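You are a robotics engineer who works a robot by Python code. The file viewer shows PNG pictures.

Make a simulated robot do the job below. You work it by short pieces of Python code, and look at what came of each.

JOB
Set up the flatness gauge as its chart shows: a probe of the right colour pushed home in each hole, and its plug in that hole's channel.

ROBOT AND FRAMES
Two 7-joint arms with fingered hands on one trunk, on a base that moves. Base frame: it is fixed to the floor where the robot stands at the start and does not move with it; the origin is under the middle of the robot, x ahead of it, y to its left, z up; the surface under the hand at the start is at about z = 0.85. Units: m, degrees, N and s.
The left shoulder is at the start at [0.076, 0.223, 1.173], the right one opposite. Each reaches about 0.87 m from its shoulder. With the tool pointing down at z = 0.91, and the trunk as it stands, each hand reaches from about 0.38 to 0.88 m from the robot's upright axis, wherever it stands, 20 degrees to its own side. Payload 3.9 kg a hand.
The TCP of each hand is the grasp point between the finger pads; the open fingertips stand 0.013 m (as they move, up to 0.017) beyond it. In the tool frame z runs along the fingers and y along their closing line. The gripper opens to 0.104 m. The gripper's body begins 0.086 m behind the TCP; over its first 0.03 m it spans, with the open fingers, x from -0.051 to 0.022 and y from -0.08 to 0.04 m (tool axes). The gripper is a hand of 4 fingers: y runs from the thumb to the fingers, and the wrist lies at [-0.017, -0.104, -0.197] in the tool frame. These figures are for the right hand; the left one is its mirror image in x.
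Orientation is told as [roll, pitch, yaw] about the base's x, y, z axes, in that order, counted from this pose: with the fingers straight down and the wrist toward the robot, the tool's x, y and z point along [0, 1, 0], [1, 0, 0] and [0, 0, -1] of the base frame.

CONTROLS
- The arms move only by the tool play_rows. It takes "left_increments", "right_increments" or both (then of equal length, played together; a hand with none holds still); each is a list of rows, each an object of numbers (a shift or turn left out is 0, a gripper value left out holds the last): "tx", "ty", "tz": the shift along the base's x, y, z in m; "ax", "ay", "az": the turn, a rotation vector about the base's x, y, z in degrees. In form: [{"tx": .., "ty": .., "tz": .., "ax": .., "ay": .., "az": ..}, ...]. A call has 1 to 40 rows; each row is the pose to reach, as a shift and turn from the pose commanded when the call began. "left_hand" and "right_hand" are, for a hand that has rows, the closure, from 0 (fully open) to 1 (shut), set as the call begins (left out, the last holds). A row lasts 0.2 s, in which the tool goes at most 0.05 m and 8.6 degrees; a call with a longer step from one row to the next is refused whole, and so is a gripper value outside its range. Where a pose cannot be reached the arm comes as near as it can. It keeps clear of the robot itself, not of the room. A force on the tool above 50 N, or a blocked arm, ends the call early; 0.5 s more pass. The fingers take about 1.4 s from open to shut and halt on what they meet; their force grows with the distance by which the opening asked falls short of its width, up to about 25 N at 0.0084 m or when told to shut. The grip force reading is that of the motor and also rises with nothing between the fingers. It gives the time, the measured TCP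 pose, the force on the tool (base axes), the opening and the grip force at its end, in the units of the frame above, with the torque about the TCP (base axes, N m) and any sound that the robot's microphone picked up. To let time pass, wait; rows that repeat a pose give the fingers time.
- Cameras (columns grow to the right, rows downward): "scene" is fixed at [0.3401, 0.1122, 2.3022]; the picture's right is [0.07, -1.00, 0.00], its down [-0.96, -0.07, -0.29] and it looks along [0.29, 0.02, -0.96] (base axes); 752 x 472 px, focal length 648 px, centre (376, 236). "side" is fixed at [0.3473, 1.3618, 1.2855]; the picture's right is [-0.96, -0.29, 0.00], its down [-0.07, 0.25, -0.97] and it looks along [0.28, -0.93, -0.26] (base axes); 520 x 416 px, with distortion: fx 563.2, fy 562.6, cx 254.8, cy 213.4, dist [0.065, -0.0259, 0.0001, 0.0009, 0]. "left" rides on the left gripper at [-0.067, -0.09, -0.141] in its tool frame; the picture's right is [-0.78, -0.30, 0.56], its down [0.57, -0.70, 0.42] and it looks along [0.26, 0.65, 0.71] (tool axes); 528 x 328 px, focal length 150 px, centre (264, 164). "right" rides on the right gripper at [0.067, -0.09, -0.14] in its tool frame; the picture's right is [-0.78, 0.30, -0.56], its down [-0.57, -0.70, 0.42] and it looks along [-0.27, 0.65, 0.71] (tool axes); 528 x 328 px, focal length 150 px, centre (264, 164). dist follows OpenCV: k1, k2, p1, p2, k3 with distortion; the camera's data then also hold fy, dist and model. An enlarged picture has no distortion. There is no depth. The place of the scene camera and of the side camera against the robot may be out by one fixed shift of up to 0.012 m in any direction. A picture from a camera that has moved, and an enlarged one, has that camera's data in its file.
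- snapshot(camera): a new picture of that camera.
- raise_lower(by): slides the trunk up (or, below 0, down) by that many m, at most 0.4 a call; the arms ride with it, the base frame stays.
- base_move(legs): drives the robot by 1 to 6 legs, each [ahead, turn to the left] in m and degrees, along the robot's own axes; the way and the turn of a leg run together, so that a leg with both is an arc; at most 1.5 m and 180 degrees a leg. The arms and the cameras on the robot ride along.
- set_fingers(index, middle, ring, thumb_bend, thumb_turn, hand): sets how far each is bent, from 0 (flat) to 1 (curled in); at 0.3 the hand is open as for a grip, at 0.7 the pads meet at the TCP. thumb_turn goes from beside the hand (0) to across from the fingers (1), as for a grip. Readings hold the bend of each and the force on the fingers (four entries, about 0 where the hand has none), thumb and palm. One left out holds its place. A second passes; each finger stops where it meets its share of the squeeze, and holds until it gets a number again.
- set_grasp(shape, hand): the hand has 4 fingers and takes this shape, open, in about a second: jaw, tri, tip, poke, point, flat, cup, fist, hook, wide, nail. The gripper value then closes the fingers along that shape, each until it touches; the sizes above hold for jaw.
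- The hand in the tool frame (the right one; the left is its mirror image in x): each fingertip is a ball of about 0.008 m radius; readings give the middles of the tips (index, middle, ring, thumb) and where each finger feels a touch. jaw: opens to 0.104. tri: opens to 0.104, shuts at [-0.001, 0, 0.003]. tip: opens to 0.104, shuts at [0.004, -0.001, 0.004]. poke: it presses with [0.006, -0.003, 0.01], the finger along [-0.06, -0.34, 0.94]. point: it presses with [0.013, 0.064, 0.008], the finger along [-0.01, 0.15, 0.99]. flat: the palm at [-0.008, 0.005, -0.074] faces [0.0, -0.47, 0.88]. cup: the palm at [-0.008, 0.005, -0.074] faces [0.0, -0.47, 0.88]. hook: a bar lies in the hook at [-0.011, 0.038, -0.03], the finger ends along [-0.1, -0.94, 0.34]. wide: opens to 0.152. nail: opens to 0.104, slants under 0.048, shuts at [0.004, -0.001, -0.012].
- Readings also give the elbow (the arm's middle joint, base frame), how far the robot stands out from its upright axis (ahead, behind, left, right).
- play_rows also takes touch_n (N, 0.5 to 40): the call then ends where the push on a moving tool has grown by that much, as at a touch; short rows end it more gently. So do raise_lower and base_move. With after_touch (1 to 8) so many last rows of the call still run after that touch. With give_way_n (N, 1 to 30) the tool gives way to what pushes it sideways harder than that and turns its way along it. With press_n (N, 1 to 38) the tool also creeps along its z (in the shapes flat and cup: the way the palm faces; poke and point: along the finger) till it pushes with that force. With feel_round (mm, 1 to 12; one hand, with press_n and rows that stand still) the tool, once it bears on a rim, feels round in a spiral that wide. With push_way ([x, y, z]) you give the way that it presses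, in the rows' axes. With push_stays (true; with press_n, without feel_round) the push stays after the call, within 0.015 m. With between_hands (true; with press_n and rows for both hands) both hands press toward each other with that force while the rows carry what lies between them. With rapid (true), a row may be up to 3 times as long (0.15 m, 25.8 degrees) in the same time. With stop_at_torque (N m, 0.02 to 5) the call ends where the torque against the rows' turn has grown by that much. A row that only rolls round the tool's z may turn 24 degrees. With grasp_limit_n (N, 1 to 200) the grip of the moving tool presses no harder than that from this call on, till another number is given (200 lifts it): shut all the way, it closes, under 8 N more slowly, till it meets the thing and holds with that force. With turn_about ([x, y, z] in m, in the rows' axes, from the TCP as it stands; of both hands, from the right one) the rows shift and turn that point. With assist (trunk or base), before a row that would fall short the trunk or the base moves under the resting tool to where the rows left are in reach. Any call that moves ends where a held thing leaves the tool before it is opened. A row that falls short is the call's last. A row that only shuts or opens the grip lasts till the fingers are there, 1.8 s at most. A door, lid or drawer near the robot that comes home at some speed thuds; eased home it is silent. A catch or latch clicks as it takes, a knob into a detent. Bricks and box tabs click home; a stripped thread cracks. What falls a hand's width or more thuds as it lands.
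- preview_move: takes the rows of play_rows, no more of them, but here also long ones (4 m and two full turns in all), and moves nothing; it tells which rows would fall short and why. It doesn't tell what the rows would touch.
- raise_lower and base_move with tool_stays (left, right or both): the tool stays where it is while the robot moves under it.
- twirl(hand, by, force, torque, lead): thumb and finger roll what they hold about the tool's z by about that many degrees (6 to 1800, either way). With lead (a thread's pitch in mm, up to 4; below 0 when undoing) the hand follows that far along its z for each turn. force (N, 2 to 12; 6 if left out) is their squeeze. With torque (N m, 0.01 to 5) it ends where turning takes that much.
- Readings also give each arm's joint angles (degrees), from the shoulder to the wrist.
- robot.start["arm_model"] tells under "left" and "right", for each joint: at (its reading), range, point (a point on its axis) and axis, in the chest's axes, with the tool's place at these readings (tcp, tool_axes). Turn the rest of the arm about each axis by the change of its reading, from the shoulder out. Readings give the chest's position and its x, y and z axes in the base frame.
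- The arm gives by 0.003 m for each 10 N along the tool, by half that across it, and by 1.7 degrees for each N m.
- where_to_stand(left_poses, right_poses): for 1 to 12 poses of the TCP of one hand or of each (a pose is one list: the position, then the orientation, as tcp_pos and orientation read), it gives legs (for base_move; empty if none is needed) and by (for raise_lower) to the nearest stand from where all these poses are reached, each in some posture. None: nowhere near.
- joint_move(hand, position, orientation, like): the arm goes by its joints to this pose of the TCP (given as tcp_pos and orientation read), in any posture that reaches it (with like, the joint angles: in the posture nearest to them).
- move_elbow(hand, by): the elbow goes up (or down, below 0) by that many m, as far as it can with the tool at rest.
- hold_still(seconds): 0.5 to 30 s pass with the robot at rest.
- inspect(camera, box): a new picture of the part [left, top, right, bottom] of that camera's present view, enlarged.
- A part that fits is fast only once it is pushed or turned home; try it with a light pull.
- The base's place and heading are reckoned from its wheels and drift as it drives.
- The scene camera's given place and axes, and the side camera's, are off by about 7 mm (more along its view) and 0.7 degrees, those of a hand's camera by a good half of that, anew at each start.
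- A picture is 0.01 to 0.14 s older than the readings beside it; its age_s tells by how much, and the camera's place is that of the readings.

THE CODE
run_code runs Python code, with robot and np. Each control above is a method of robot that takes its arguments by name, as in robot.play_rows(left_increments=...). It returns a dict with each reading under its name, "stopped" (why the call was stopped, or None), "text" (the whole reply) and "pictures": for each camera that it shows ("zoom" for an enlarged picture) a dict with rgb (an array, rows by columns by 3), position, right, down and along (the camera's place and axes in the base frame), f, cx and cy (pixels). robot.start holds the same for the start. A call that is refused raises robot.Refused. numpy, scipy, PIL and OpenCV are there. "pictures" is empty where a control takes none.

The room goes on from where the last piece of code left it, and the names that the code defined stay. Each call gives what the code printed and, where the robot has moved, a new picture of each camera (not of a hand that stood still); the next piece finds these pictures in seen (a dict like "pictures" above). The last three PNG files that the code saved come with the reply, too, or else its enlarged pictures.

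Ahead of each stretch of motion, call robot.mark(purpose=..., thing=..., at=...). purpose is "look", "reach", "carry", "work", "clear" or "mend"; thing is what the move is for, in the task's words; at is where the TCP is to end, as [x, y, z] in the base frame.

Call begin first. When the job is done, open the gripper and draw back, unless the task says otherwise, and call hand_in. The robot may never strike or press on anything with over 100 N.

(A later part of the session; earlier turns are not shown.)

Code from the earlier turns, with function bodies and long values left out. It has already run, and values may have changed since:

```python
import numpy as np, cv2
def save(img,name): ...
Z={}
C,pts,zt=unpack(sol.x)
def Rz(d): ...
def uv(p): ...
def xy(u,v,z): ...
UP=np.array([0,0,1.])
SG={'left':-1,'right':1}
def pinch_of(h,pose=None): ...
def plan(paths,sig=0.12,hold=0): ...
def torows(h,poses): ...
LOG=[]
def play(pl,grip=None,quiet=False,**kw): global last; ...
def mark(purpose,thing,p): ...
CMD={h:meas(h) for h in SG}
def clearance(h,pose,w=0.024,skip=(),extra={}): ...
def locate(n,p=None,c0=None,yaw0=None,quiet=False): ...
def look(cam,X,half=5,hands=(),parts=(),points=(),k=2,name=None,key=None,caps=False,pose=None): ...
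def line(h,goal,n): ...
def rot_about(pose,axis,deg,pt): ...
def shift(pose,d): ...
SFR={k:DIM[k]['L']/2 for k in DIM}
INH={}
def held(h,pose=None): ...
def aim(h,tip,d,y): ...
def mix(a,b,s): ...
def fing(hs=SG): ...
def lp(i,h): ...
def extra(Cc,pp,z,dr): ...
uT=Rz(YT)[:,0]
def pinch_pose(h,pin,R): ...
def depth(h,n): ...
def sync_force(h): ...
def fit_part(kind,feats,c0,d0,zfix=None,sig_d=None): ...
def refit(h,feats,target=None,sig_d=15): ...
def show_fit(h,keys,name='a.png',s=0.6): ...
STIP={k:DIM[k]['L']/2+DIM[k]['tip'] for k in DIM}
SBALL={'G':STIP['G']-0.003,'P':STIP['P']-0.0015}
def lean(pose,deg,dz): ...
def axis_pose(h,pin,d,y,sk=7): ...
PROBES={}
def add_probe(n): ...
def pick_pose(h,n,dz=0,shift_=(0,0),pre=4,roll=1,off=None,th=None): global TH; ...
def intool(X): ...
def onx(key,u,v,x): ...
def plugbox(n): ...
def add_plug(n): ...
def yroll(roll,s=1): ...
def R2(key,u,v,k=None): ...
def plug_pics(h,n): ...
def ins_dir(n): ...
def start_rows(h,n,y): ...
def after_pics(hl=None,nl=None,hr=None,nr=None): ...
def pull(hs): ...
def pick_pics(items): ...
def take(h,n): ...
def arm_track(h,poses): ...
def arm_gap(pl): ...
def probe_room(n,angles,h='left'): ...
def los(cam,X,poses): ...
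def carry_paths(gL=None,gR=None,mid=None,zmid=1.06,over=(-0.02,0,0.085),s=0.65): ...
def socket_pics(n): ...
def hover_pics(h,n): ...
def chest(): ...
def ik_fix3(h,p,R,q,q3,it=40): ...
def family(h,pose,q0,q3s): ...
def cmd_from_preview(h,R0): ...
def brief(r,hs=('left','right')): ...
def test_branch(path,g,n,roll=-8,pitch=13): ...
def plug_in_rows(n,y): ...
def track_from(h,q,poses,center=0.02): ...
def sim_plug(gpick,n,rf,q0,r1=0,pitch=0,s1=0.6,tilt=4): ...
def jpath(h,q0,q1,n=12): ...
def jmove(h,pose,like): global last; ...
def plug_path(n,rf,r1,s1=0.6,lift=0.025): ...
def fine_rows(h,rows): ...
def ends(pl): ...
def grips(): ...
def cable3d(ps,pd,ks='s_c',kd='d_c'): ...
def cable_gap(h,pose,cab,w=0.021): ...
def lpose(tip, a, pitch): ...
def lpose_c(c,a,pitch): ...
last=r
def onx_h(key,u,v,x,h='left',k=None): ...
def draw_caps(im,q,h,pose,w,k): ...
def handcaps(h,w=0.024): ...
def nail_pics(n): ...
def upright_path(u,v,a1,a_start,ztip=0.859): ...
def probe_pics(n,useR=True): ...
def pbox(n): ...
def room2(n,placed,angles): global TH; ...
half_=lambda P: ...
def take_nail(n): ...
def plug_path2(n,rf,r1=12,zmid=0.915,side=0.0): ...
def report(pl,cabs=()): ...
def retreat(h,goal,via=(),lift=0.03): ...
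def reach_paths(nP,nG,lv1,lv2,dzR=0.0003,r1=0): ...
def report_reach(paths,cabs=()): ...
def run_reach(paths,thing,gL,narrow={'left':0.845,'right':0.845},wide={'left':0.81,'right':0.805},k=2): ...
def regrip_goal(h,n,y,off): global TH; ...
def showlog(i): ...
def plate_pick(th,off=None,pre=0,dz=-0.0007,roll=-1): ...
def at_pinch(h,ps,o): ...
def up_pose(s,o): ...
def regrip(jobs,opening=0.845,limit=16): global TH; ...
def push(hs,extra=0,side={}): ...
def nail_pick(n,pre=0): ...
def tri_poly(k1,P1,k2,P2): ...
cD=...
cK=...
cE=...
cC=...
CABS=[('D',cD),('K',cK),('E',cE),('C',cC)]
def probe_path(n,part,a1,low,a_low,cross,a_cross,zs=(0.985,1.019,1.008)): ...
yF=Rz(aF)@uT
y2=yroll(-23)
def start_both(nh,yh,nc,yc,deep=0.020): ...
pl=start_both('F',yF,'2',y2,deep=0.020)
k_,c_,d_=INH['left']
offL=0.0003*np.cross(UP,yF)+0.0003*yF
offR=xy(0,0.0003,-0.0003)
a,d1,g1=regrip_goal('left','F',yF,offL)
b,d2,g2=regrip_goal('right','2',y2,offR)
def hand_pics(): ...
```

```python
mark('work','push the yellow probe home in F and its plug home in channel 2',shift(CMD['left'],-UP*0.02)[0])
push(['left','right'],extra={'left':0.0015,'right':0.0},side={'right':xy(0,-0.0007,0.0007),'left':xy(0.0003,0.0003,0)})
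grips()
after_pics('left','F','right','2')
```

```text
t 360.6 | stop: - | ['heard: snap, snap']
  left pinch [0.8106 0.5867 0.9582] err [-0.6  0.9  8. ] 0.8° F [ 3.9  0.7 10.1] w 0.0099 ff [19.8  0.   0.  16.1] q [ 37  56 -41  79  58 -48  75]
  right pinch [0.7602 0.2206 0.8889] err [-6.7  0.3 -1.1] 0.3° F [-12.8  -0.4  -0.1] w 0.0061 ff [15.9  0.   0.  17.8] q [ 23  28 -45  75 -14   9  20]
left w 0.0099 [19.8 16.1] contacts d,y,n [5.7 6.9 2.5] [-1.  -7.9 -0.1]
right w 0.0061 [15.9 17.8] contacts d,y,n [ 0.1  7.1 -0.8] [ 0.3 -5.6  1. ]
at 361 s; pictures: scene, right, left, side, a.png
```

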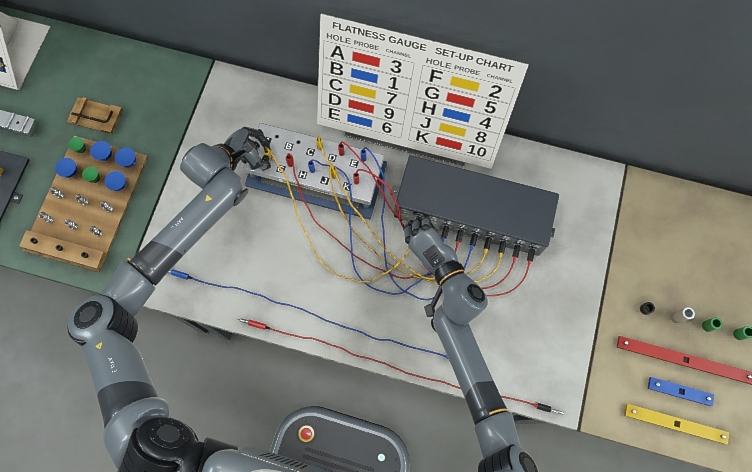

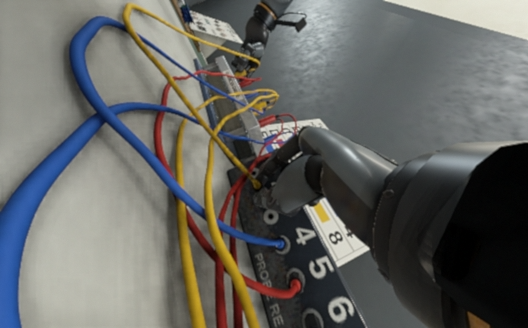

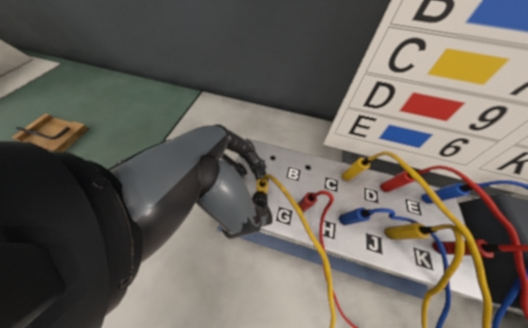

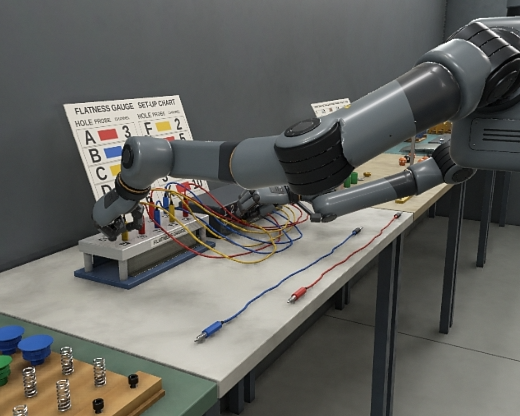

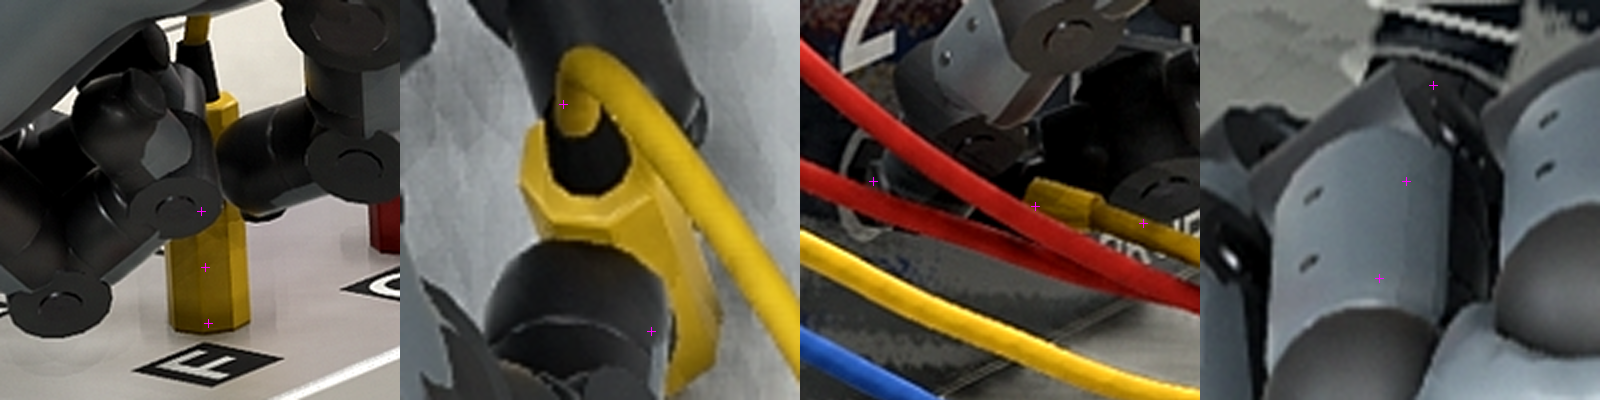

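```python
mark('work','light pull on the yellow probe in F and plug in channel 2',CMD['left'][0])
pull(['left','right'])
grips()
after_pics('left','F','right','2')
add_probe('F'); add_plug('2')
ims=[locate(n) for n in ('P7','G7','P9','G9')]
save(cv2.resize(np.vstack([np.hstack(ims[i:i+2]) for i in (0,2)]),None,fx=2,fy=2,interpolation=cv2.INTER_CUBIC),'b.png')
```

```text
t 361.6 | stop: - | []
  left pinch [0.8107 0.5866 0.9619] err [-0.7  0.8 -3.2] 0.2° F [ 1.8  1.1 -0.5] w 0.0073 ff [13.   0.1  0.  11.4] q [ 37  57 -40  80  59 -49  75]
  right pinch [0.7573 0.2208 0.8888] err [ 1.6  0.5 -1.2] 0.3° F [ 2.6 -1.7  0.7] w 0.0059 ff [14.3  0.1  0.  15.1] q [ 21  28 -44  77 -15   8  19]
left w 0.0073 [13.  11.4] contacts d,y,n [5.  7.  2.3] [-0.1 -6.5  0.1]
right w 0.0059 [14.3 15.1] contacts d,y,n [-0.4  7.9  0.4] [ 1.6 -6.1  2.8]
P7 uv [0.5133 0.7116 0.8561] rel yaw 88.6 res 0.20
numpy/_core/fromnumeric.py:3860: RuntimeWarning: Mean of empty slice.
  return _methods._mean(a, axis=axis, dtype=dtype,
numpy/_core/_methods.py:144: RuntimeWarning: invalid value encountered in scalar divide
  ret = ret.dtype.type(ret / rcount)
G7 uv [0.4973 0.0607 0.8563] rel yaw -91.1 res nan
P9 uv [0.4519 0.5057 0.8561] rel yaw 89.7 res 0.21
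G9 uv [ 0.4494 -0.1452  0.8563] rel yaw -90.2 res 0.58
at 362 s; pictures: scene, side, a.png, b.png
```

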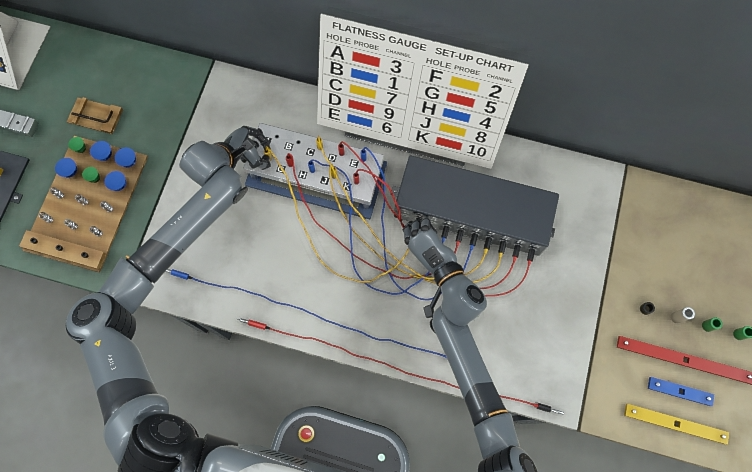

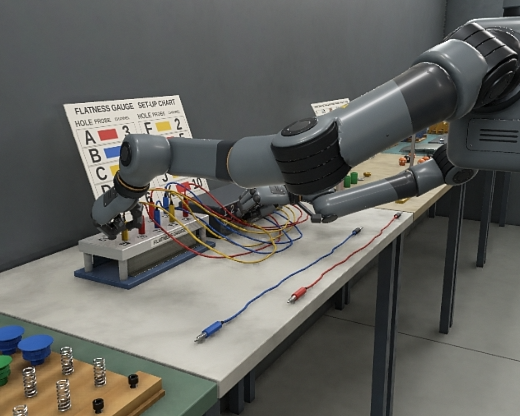

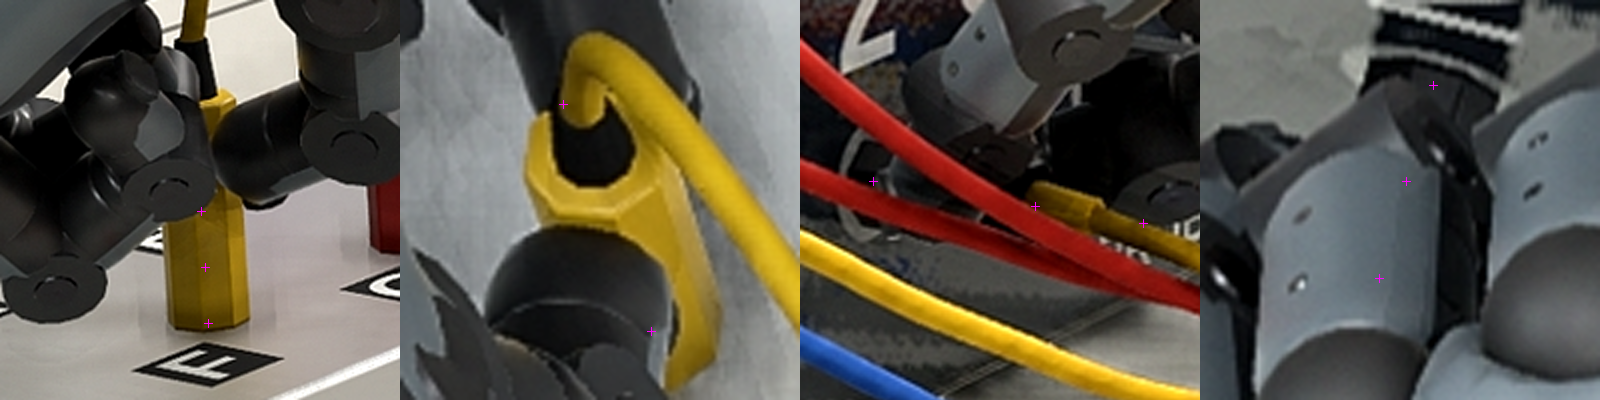

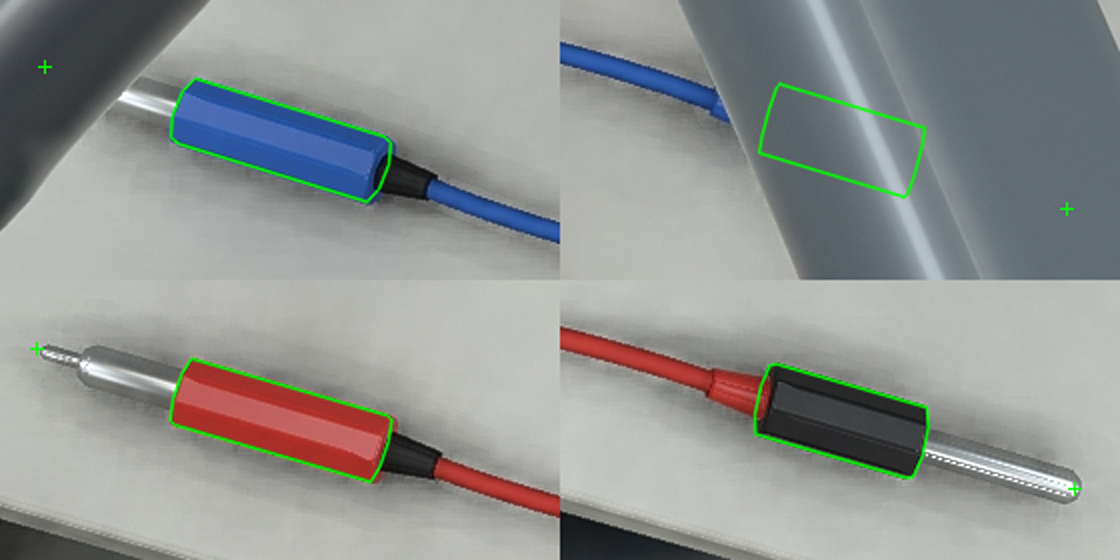

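```python
gL,gR,paths=reach_paths('P7','G7',(0.72,0.645,1.01),(0.57,0.69,0.93))
pl=report_reach(paths,CABS)
for ps in pl['left'][::2]: print(np.round(uv(pinch_of('left',ps)[0]),3),end=' ')
print()
for ps in pl['right'][::2]: print(np.round(uv(pinch_of('right',ps)[0]),3),end=' ')
```

```text
left 23 rows; least clearance {'plate': (14, 'mr', 2), 'prF': (0, 'ttip', 0), 'table': (-1, 'tip_ip', 22)}
right 23 rows; least clearance {'box': (12, 'itip', 1), 'rl4': (18, 'thumb', 1), 'pl2': (-1, 'itip', 2), 'rl2': (3, 'itip', 0), 'table': (10, 'idip', 22)}
axis gap between arms min 0.353 at row 22 {'left': 'err 0.0000 margin 18', 'right': 'err 0.0000 margin 29'}
[[ 21  29 -44  78 -15   8  20   0]
 [ 20  32 -44  82 -15   6  21   0]
 [  4  29 -38 105 -27 -24  22   0]
 [ -7  18 -39 114 -46 -53  25   0]
 [-15   8 -41 111 -66 -75  33   0]
 [-17   5 -40 104 -71 -84  40   0]] [-17   5 -40 103 -71 -83  41   0]
left min q6 -84.0 [  6  77 -67 115 -23 -84  87   0]
left D (279, 'tip_ip'); left K (263, 'tip_ip'); left E (260, 'tip_ip'); left C (201, 'tip_ip'); right D (-1, 'idip'); right K (-3, 'idip'); right E (49, 'idip'); right C (49, 'tip_ip'); every row is in reach
[0.811 0.586 0.965] [0.811 0.586 0.963] [0.808 0.597 0.979] [0.8   0.616 1.011] [0.763 0.632 1.023] [0.712 0.646 1.016] [0.655 0.66  0.986] [0.597 0.674 0.954] [0.545 0.69  0.917] [0.513 0.703 0.88 ] [0.512 0.704 0.863] [0.512 0.704 0.858] 
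[0.756 0.22  0.89 ] [0.757 0.22  0.891] [0.742 0.212 0.908] [0.712 0.194 0.918] [0.678 0.173 0.924] [0.645 0.153 0.931] [0.608 0.131 0.928] [0.567 0.106 0.914] [0.526 0.081 0.899] [0.498 0.064 0.881] [0.497 0.064 0.864] [0.497 0.064 0.859]
at 362 s; pictures: scene, side
```

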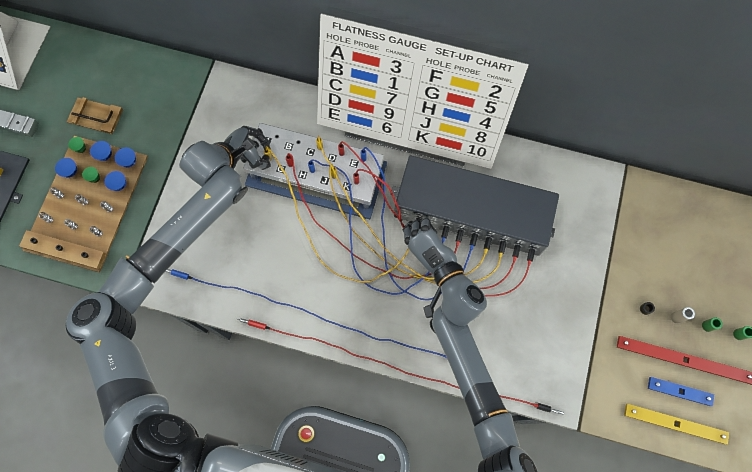

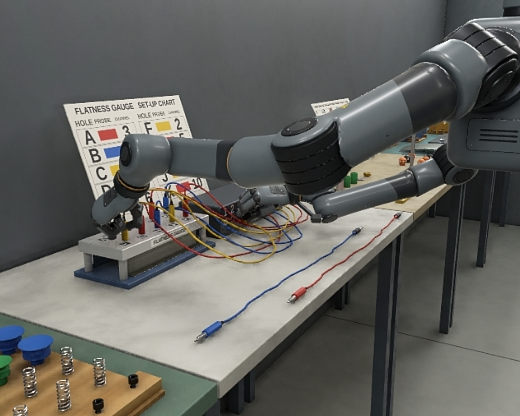

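```python
run_reach(paths,'blue probe for hole B and its plug',gL)
pick_pics([('left','P7'),('right','G7')]); fing()
```

```text
t 368.7 | stop: - | []
  left pinch [0.5116 0.7027 0.8593] err [-0.4 -0.9  1. ] 0.2° F [-0.4  0.1  5.8] w 0.0202 ff [0.1 0.  0.  5.3] q [  6  77 -67 114 -24 -83  86]
  right pinch [0.4969 0.0635 0.8606] err [-0.5 -0.2  1.3] 0.2° F [ 0.2 -0.1  0.7] w 0.0205 ff [0.  0.1 0.  0.7] q [-11  13 -45 103 -63 -91  44]
left [[-0.0086, 0.0168, -0.0117], [0.0012, -0.0183, -0.0124]] touch [None, None, None, [-0.0031, -0.0226, -0.005]] [0.1, 0.0, 0.0, 0.1, 5.3, 0.0] [0.72, 0.93, 0.95, 0.5, 1.0]
right [[0.0077, 0.017, 0.0034], [-0.0014, -0.0197, 0.0034]] touch [None, None, None, [0.0036, -0.0235, 0.013]] [0.0, 0.1, 0.0, 0.0, 0.7, 0.0] [0.63, 0.93, 0.95, 0.62, 1.0]
at 369 s; pictures: scene, right, left, side, a.png
```

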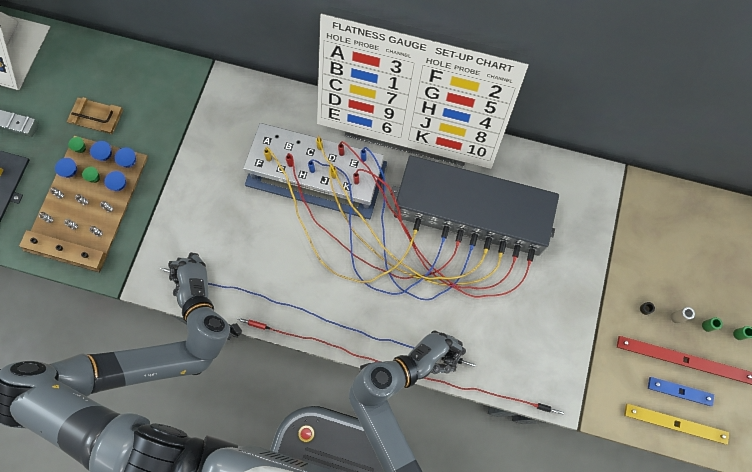

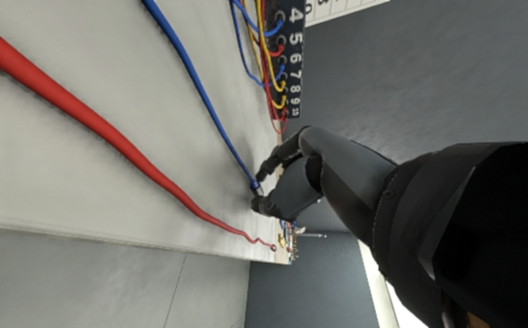

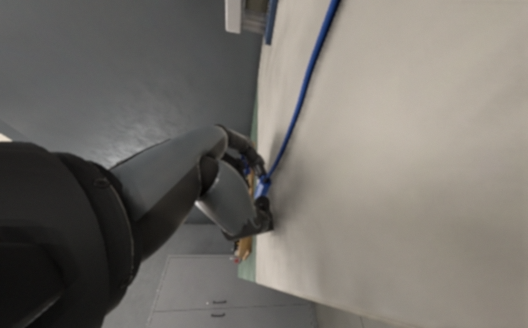

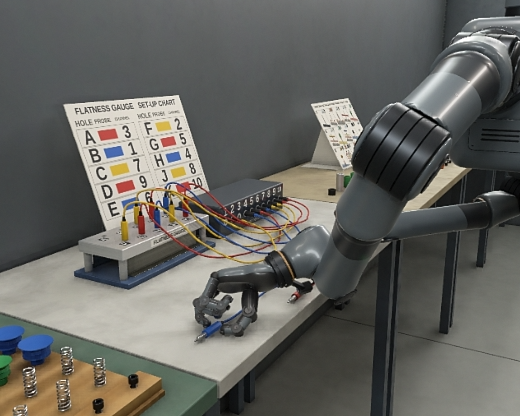

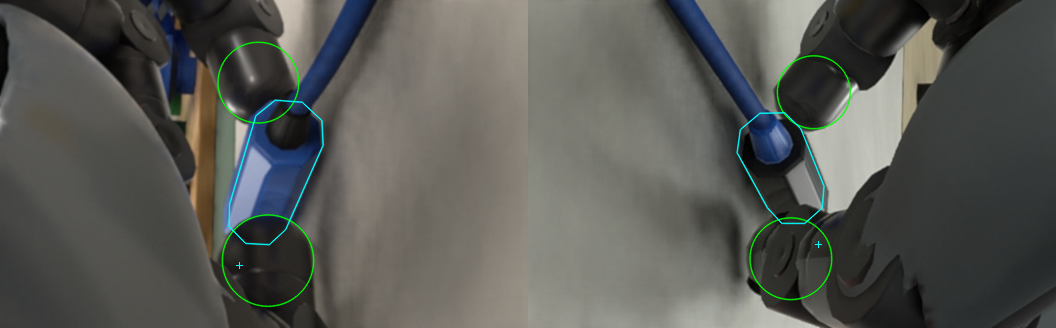

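```python
play({h:[CMD[h]]*4 for h in SG},{h:1.0 for h in SG},grasp_limit_n=9)
take_nail('P7'); take('right','G7'); grips()
X=xy(0.735,0.25,0.90)
P_=[pts[n] for n in '123']
a=look('side',[X],9,points=P_,k=2,name='a.png',key='d_q'); b=look('scene',[X],7,points=P_,k=1,name='b.png',key='s_q'); Z['s_q']['k']=1
c_=look('side',[pts['G']+UP*0.04],10,k=2,name='c.png',key='d_g')
```

```text
t 370.6 | stop: - | []
  left pinch [0.5124 0.7031 0.8599] err [ 0.4 -0.5  1.6] 0.2° F [0.7 0.3 2.5] w 0.0097 ff [9.8 0.  0.  6.5] q [  6  77 -67 114 -24 -83  87]
  right pinch [0.4972 0.0634 0.8605] err [-0.1 -0.3  1.2] 0.2° F [ 0.7 -0.   0.3] w 0.0076 ff [7.3 0.  0.1 7.5] q [-11  13 -45 103 -63 -91  45]
left in hand: c [ 8. -0.  2.] d(deg y,n) [ 0. -0.]
right in hand: c [ 3.   0.2 -3. ] d(deg y,n) [3.5 0.1]
left w 0.0097 [9.8 6.5] contacts d,y,n [2.8 6.6 4.5] [ 0.5 -7.8  0.6]
right w 0.0076 [7.3 7.5] contacts d,y,n [ 0.2  5.8 -1.2] [ 0.5 -7.2 -0.3]
at 371 s; pictures: scene, right, left, side, a.png, b.png, c.png
```

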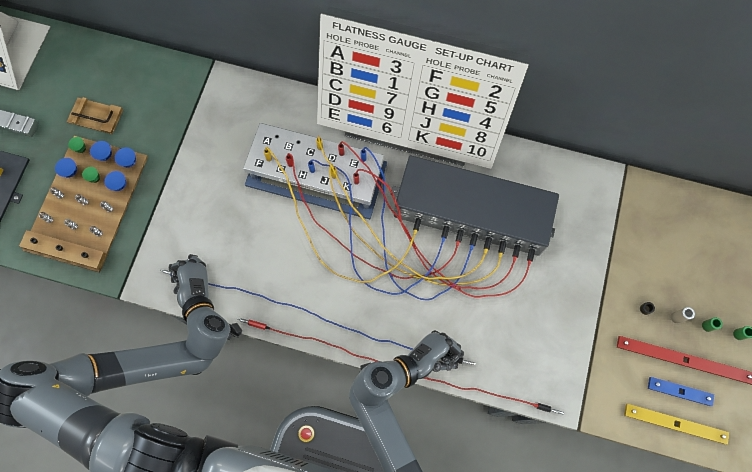

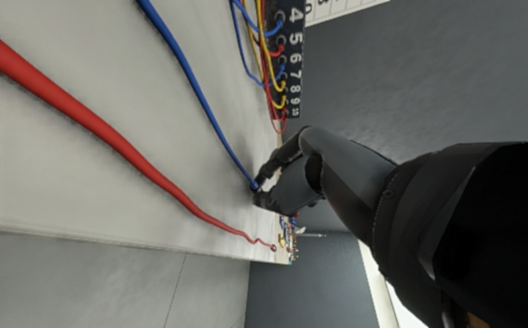

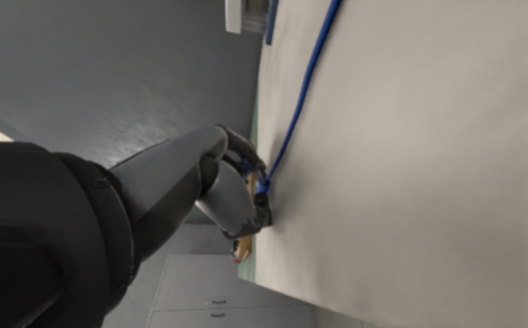

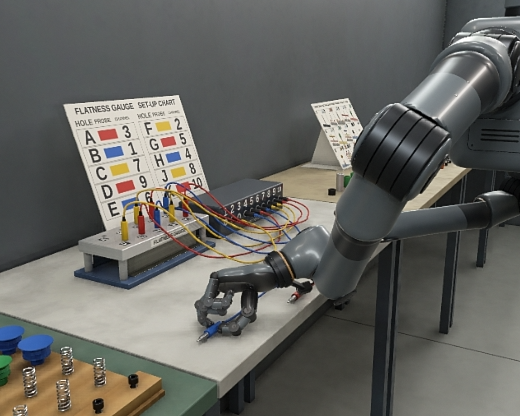

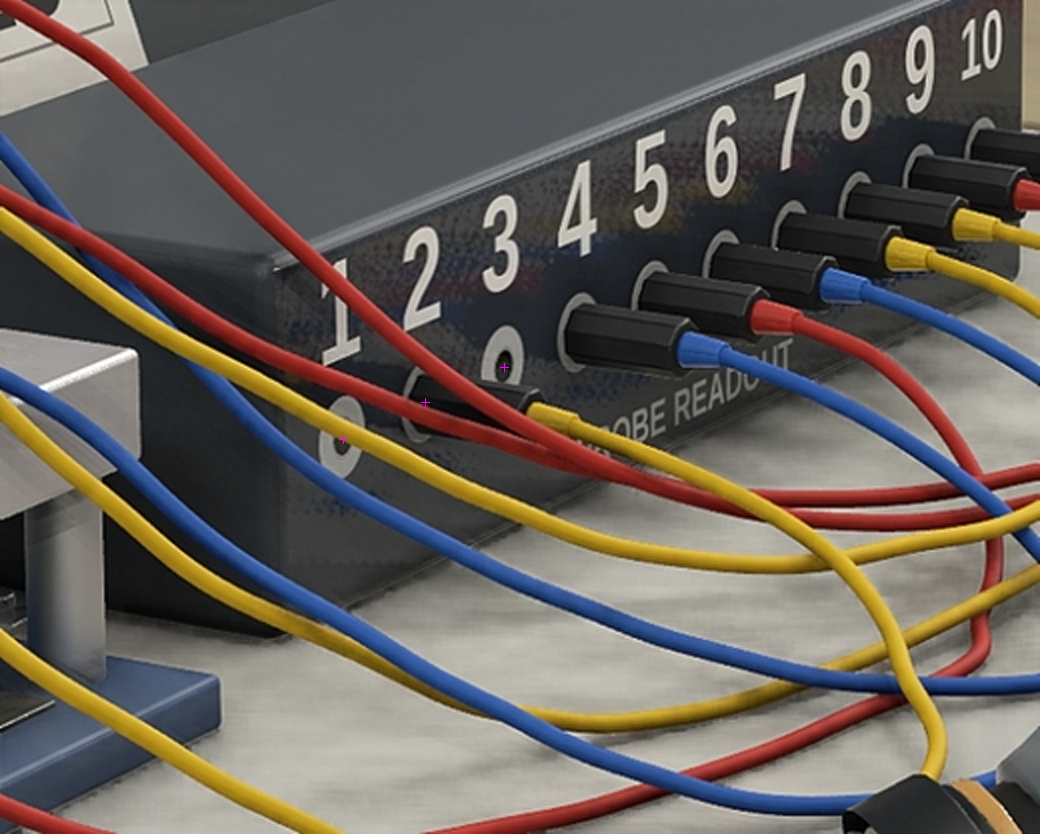

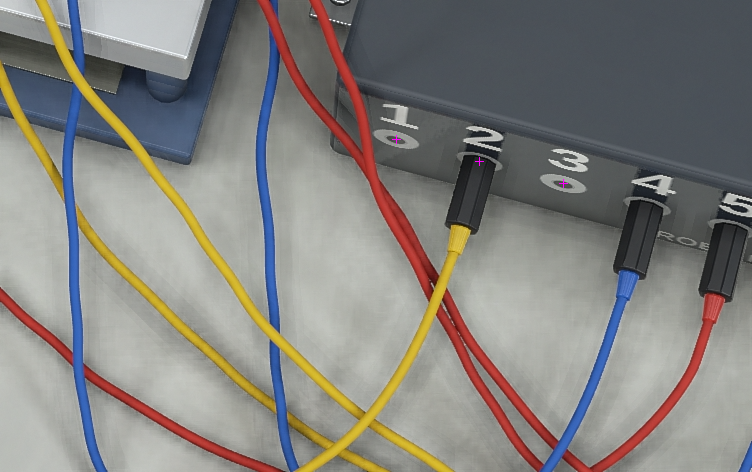

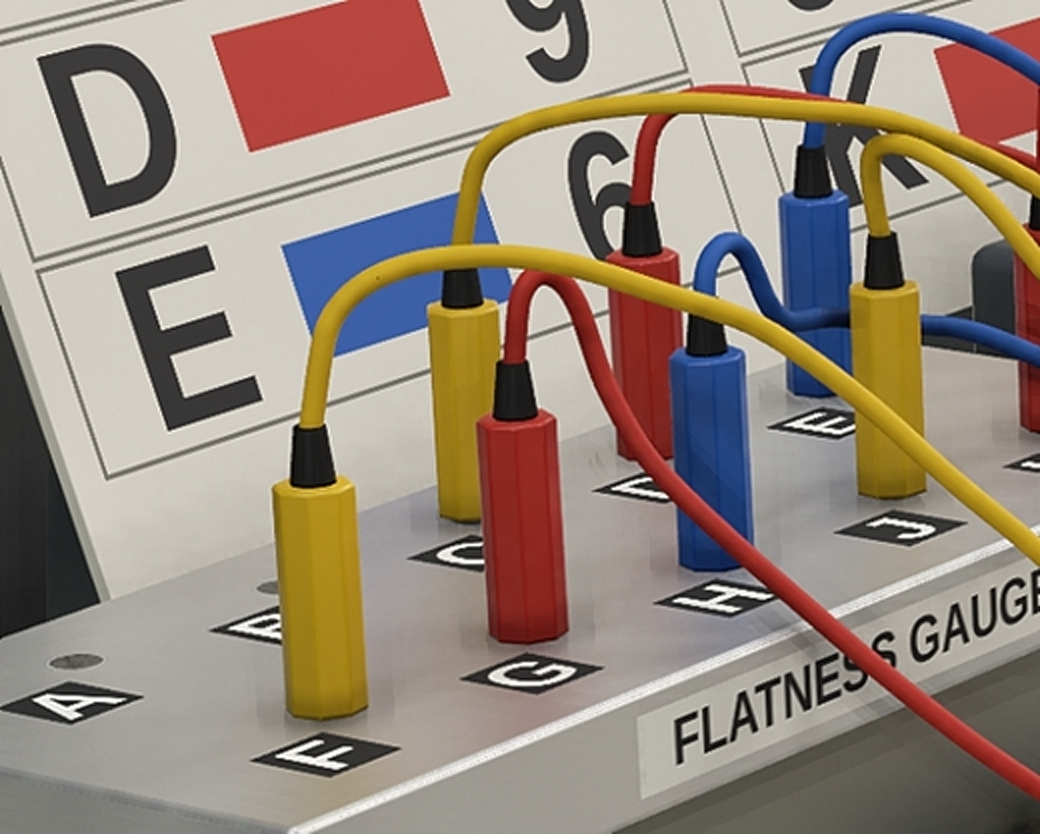

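```python
cF=tri_poly('s_q',[(458,255),(435,305),(405,375),(365,425),(310,465)],'d_q',[(572,423),(650,455),(750,502),(830,552),(885,625),(912,695),(937,745)])
print([np.round(uv(x),3).tolist() for x in cF])
CABS=[('D',cD),('K',cK),('E',cE),('C',cC),('F',cF)]
for rf in (-10,-5,0,10,20):
    rg=axis_pose('right',pts['1']-uT*0.021,uT,yroll(rf))
    print(rf,clearance('right',shift(rg,uT*0.003),0.012,extra=PROBES),[(nm,)+min(cable_gap('right',aim('right',pts['1']+uT*s,uT,yroll(rf)),c,0.01) for s in (-0.045,-0.025,-0.008,0.0115)) for nm,c in CABS])
def plug_path3(n,rf,r1=5,zmid=0.925):
    a=CMD['right']; g=aim('right',pts[n]-uT*0.008,uT,yroll(rf))
    l=shift(a,UP*0.03); pre=shift(g,xy(-0.058,0.0,0.026))
    m=mix(l,pre,0.6); m=shift(m,UP*(zmid-held('right',m)[1][2])); k,c,d,y=held('right',m); m=rot_about(m,d,-r1,c)
    return g,[shift(a,UP*0.005)+(0.03,),l+(0.1,),m+(0.13,30),pre+(0.13,30),shift(g,xy(-0.036,0,0.005))+(0.09,),shift(g,xy(-0.02,0,0.0))+(0.06,),g+(0.04,)]
aB=12; yB=Rz(aB)@uT; y1=yroll(0)
gL,pL=probe_path('B','P7',aB,(0.61,0.63),20,(0.785,0.545),22)
gR,pR=plug_path3('1',0)
pl=plan({'left':pL,'right':pR})
report(pl,CABS)
for cam in ('side','scene'): print(cam,los(cam,pts['1']-uT*0.01,{'left':gL,'right':gR}),los(cam,pts['B']+UP*0.012,{'left':gL,'right':gR}))
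print([min(cable_gap('right',ps,c,0.01)[0] for nm,c in CABS) for ps in pl['right']])
def seg_gap(h,ps,cab):
    k,c,d,y=held(h,ps); X=c+np.linspace(-0.022,STIP[k],14)[:,None]*d
    Y=np.vstack([cab[i]+np.linspace(0,1,10)[:,None]*(cab[i+1]-cab[i]) for i in range(len(cab)-1)]); return round(np.linalg.norm(X[:,None]-Y[None],axis=2).min()*1000)
print([min((seg_gap('right',ps,c),nm) for nm,c in CABS) for ps in pl['right'][-14:]])
print(np.round(track_from('left',last['left_joint angles'],fine_rows('left',pl['left']),0.0)[::12]).astype(int))
for dep in (0.018,): print(clearance('left',aim('left',pts['B']-UP*dep,-UP,yB),0.009,extra=PROBES))
```

```text
[[0.74, 0.219, 0.889], [0.719, 0.222, 0.886], [0.691, 0.226, 0.88], [0.669, 0.236, 0.876], [0.65, 0.252, 0.87]]
-10 {'box': (9, 'itip'), 'pl2': (0, 'ttip'), 'rl2': (2, 'thumb')} [('D', -7, 'ttip'), ('K', -5, 'ttip'), ('E', 16, 'itip'), ('C', 3, 'itip'), ('F', 6, 'ttip')]
-5 {'box': (9, 'itip'), 'pl2': (1, 'ttip'), 'rl2': (4, 'thumb')} [('D', -7, 'ttip'), ('K', -5, 'ttip'), ('E', 15, 'idip'), ('C', 2, 'itip'), ('F', 7, 'ttip')]
0 {'box': (9, 'itip'), 'pl2': (2, 'ttip'), 'rl2': (4, 'ttip')} [('D', -7, 'ttip'), ('K', -6, 'ttip'), ('E', 13, 'idip'), ('C', 1, 'itip'), ('F', 8, 'ttip')]
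10 {'box': (8, 'mr'), 'pl2': (2, 'ttip'), 'rl2': (4, 'ttip')} [('D', -7, 'ttip'), ('K', -5, 'ttip'), ('E', 9, 'idip'), ('C', -1, 'itip'), ('F', 10, 'ttip')]
20 {'box': (7, 'mr'), 'pl2': (3, 'ttip'), 'rl2': (6, 'ttip')} [('D', -7, 'ttip'), ('K', -5, 'ttip'), ('E', 6, 'idx'), ('C', -3, 'itip'), ('F', 12, 'ttip')]
left 35 rows; least clearance {'table': (0, 'tip_ip', 0), 'tip-table': (8, '', 0), 'tip-plate': (8, '', 34), 'prG': (17, 'tip_ip', 34)}
right 35 rows; least clearance {'table': (11, 'idip', 0), 'tip-table': (7, '', 0), 'rl2': (4, 'ttip', 33), 'tip-box': (8, '', 33)}
axis gap between arms min 0.324 at row 34 {'left': 'err 0.0000 margin 19', 'right': 'err 0.0000 margin 27'}
max distance between cable ends 0.593
right wrist [ 28  35 -57  93   3 -20  -5   0] [ 28  35 -57  93   3 -20  -5   0] max q5 step 2
[[0.513, 0.76, 0.857], [0.523, 0.749, 0.867], [0.541, 0.725, 0.873], [0.561, 0.696, 0.877], [0.585, 0.662, 0.881], [0.613, 0.628, 0.891], [0.659, 0.602, 0.949], [0.716, 0.575, 0.995], [0.783, 0.547, 1.016], [0.847, 0.536, 1.01], [0.869, 0.533, 0.969], [0.869, 0.533, 0.939]]
[[0.498, 0.018, 0.857], [0.499, 0.019, 0.881], [0.528, 0.043, 0.895], [0.561, 0.073, 0.904], [0.594, 0.105, 0.913], [0.625, 0.139, 0.922], [0.654, 0.173, 0.923], [0.681, 0.209, 0.919], [0.706, 0.245, 0.916], [0.733, 0.254, 0.897], [0.755, 0.254, 0.89], [0.769, 0.254, 0.89]]
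dist [0.59, 0.58, 0.55, 0.51, 0.48, 0.45, 0.41, 0.39, 0.38, 0.39, 0.37, 0.35]
left D (242, 'tip_ip'); left K (228, 'tip_ip'); left E (226, 'tip_ip'); left C (184, 'tip_ip'); left F (336, 'cam'); right D (2, 'ttip'); right K (5, 'ttip'); right E (15, 'itip'); right C (4, 'idip'); right F (8, 'ttip'); 
side {'left': (66, 'fore'), 'right': (21, 'itip')} {'left': (25, 'mr'), 'right': (782, 'upper')}
scene {'left': (288, 'tip_ip'), 'right': (16, 'mr')} {'left': (4, 'tip_ip'), 'right': (264, 'mr')}
[141, 142, 144, 146, 143, 135, 128, 123, 116, 109, 103, 97, 90, 83, 75, 68, 63, 58, 54, 49, 45, 41, 37, 32, 28, 21, 11, 7, 7, 4, 6, 8, 5, 2, 2]
[(44, 'C'), (38, 'F'), (36, 'F'), (35, 'C'), (29, 'C'), (20, 'D'), (14, 'C'), (10, 'C'), (11, 'C'), (15, 'C'), (16, 'D'), (16, 'D'), (16, 'D'), (16, 'D')]
[[  6  77 -67 114 -23 -83  86   0]
 [  5  90 -54 125   2 -65  96   0]
 [  0 100 -43 122  18 -28 120   0]
 [  9  96 -43 118  26 -17 130   0]
 [ 41  80 -52 107  53 -38 107   0]
 [ 55  59 -57  74  75 -36  72   0]]
{'plate': (15, 'mr'), 'prG': (8, 'thumb'), 'prF': (15, 'mr')}
at 371 s; pictures: none, as the robot has not moved
```

```python
y1=yroll(-3); gR,pR=plug_path3('1',-3)
pl=plan({'left':pL,'right':pR})
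pv=robot.preview_move(left_increments=torows('left',pl['left']),right_increments=torows('right',pl['right']))['text']; print(pv[:100])
if pv.startswith('every row'):
    mark('carry','blue probe to hole B and its plug to channel 1',gL[0])
    play(pl); grips(); socket_pics('1')
```

```text
every row is in reach
left fingertips at the last pose, as now bent (base frame): [[0.976, 0.33, 0.9
t 378.8 | stop: - | []
  left pinch [0.8697 0.5346 0.9949] err [ 1.1 -0.5  0.4] 0.2° F [0.6 0.2 0.1] w 0.0069 ff [3.4 0.1 0.  3.4] q [ 54  56 -60  70  74 -32  71]
  right pinch [0.7248 0.254  0.893 ] err [0.5 0.4 0.3] 0.3° F [-0.4  0.3  0.6] w 0.0071 ff [7.3 0.  0.1 7.5] q [ 27  35 -57  92  -1 -16   0]
left w 0.0069 [3.4 3.4] contacts d,y,n [0.8 4.5 2. ] [-0.1 -9.4  0.5]
right w 0.0071 [7.3 7.5] contacts d,y,n [-0.5  7.1 -1.9] [-0.1 -6.6 -0.6]
at 379 s; pictures: scene, right, left, side, a.png, b.png, c.png
```

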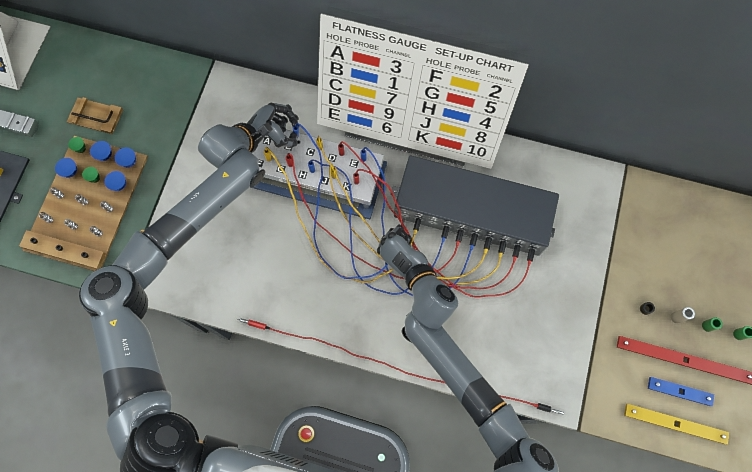

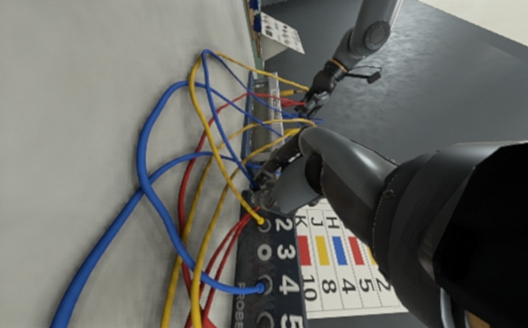

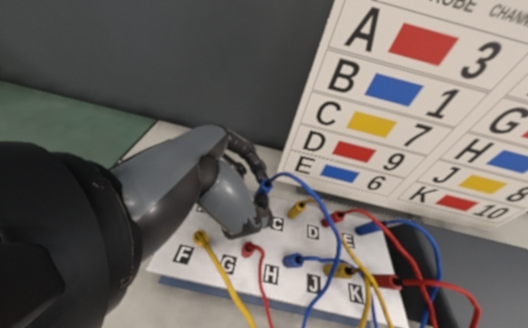

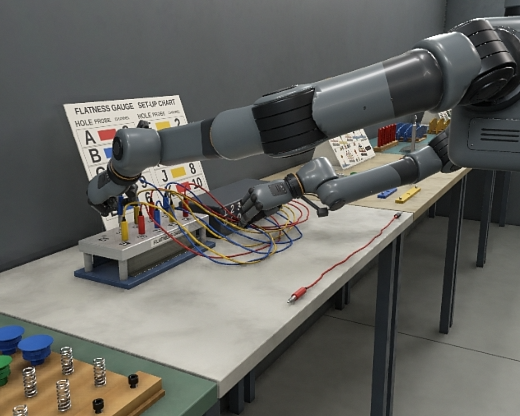

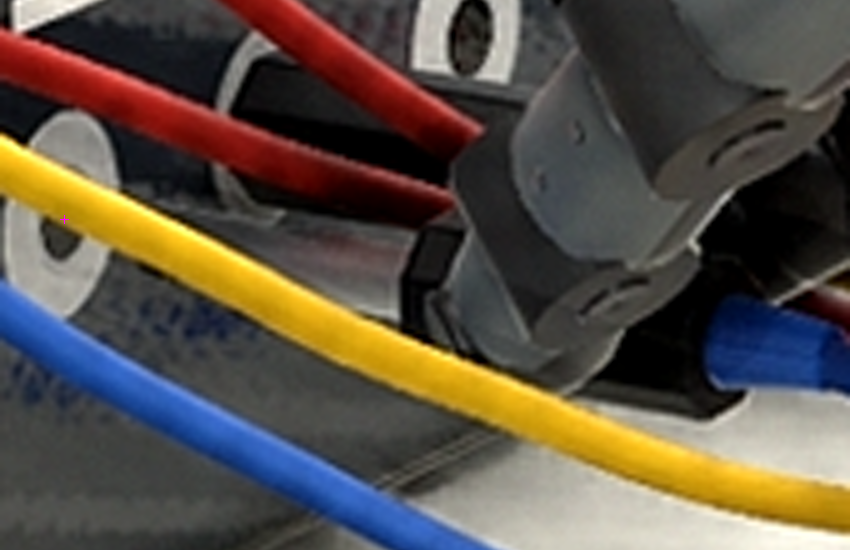

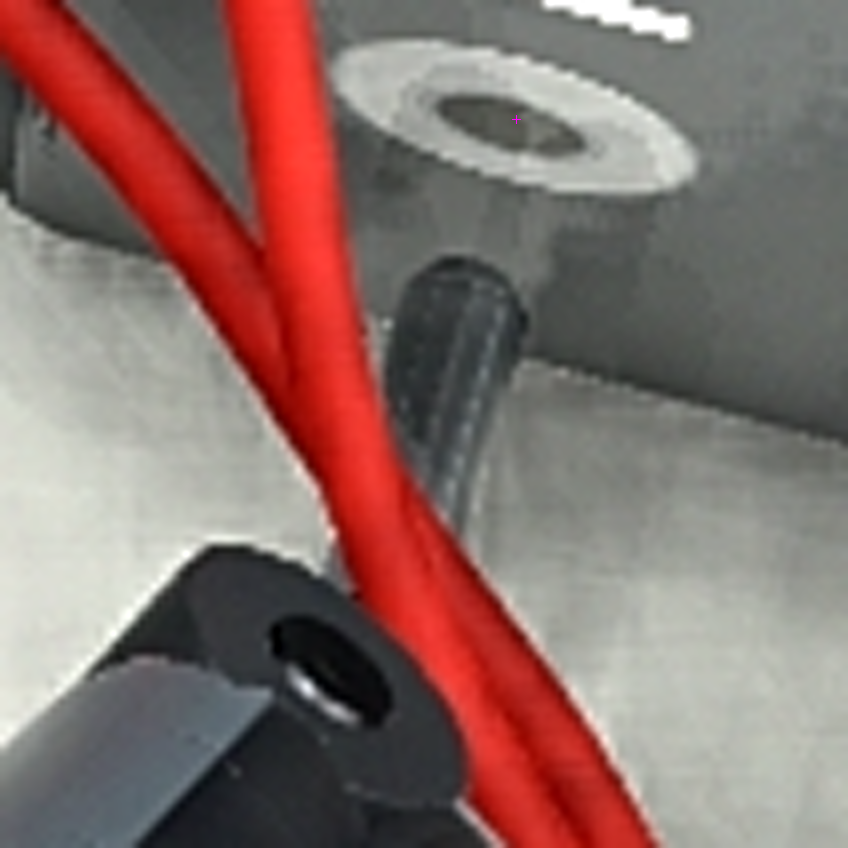

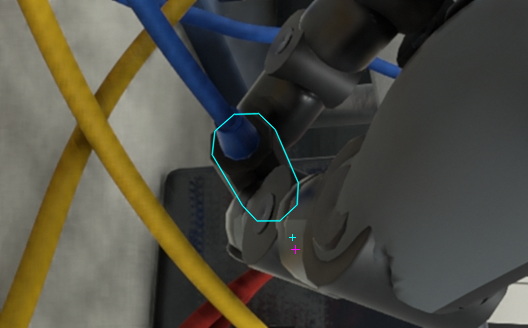

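```python
refit('right',[('s_kc',463,319,SBALL['G']),('s_kc',395,545,None),('d_kc',200,245,None),('d_kc',400,277,None),('d_kc',718,341,-SFR['G']),('r_k',240,141,-SFR['G'])],'1')
probe_pics('B')
```

```text
res mm [0.2 0.1 0.2 0.2 0.2 1. ]
right in hand: c [ 3.5  0.3 -4. ] d(deg y,n) [3.2 1.3]
dir uv [57.3 -0.4  1.2] tip-target mm [-7.5 -0.1 -0.1]
left-camera rows start at 656
at 379 s; pictures: a.png, b.png, c.png
```

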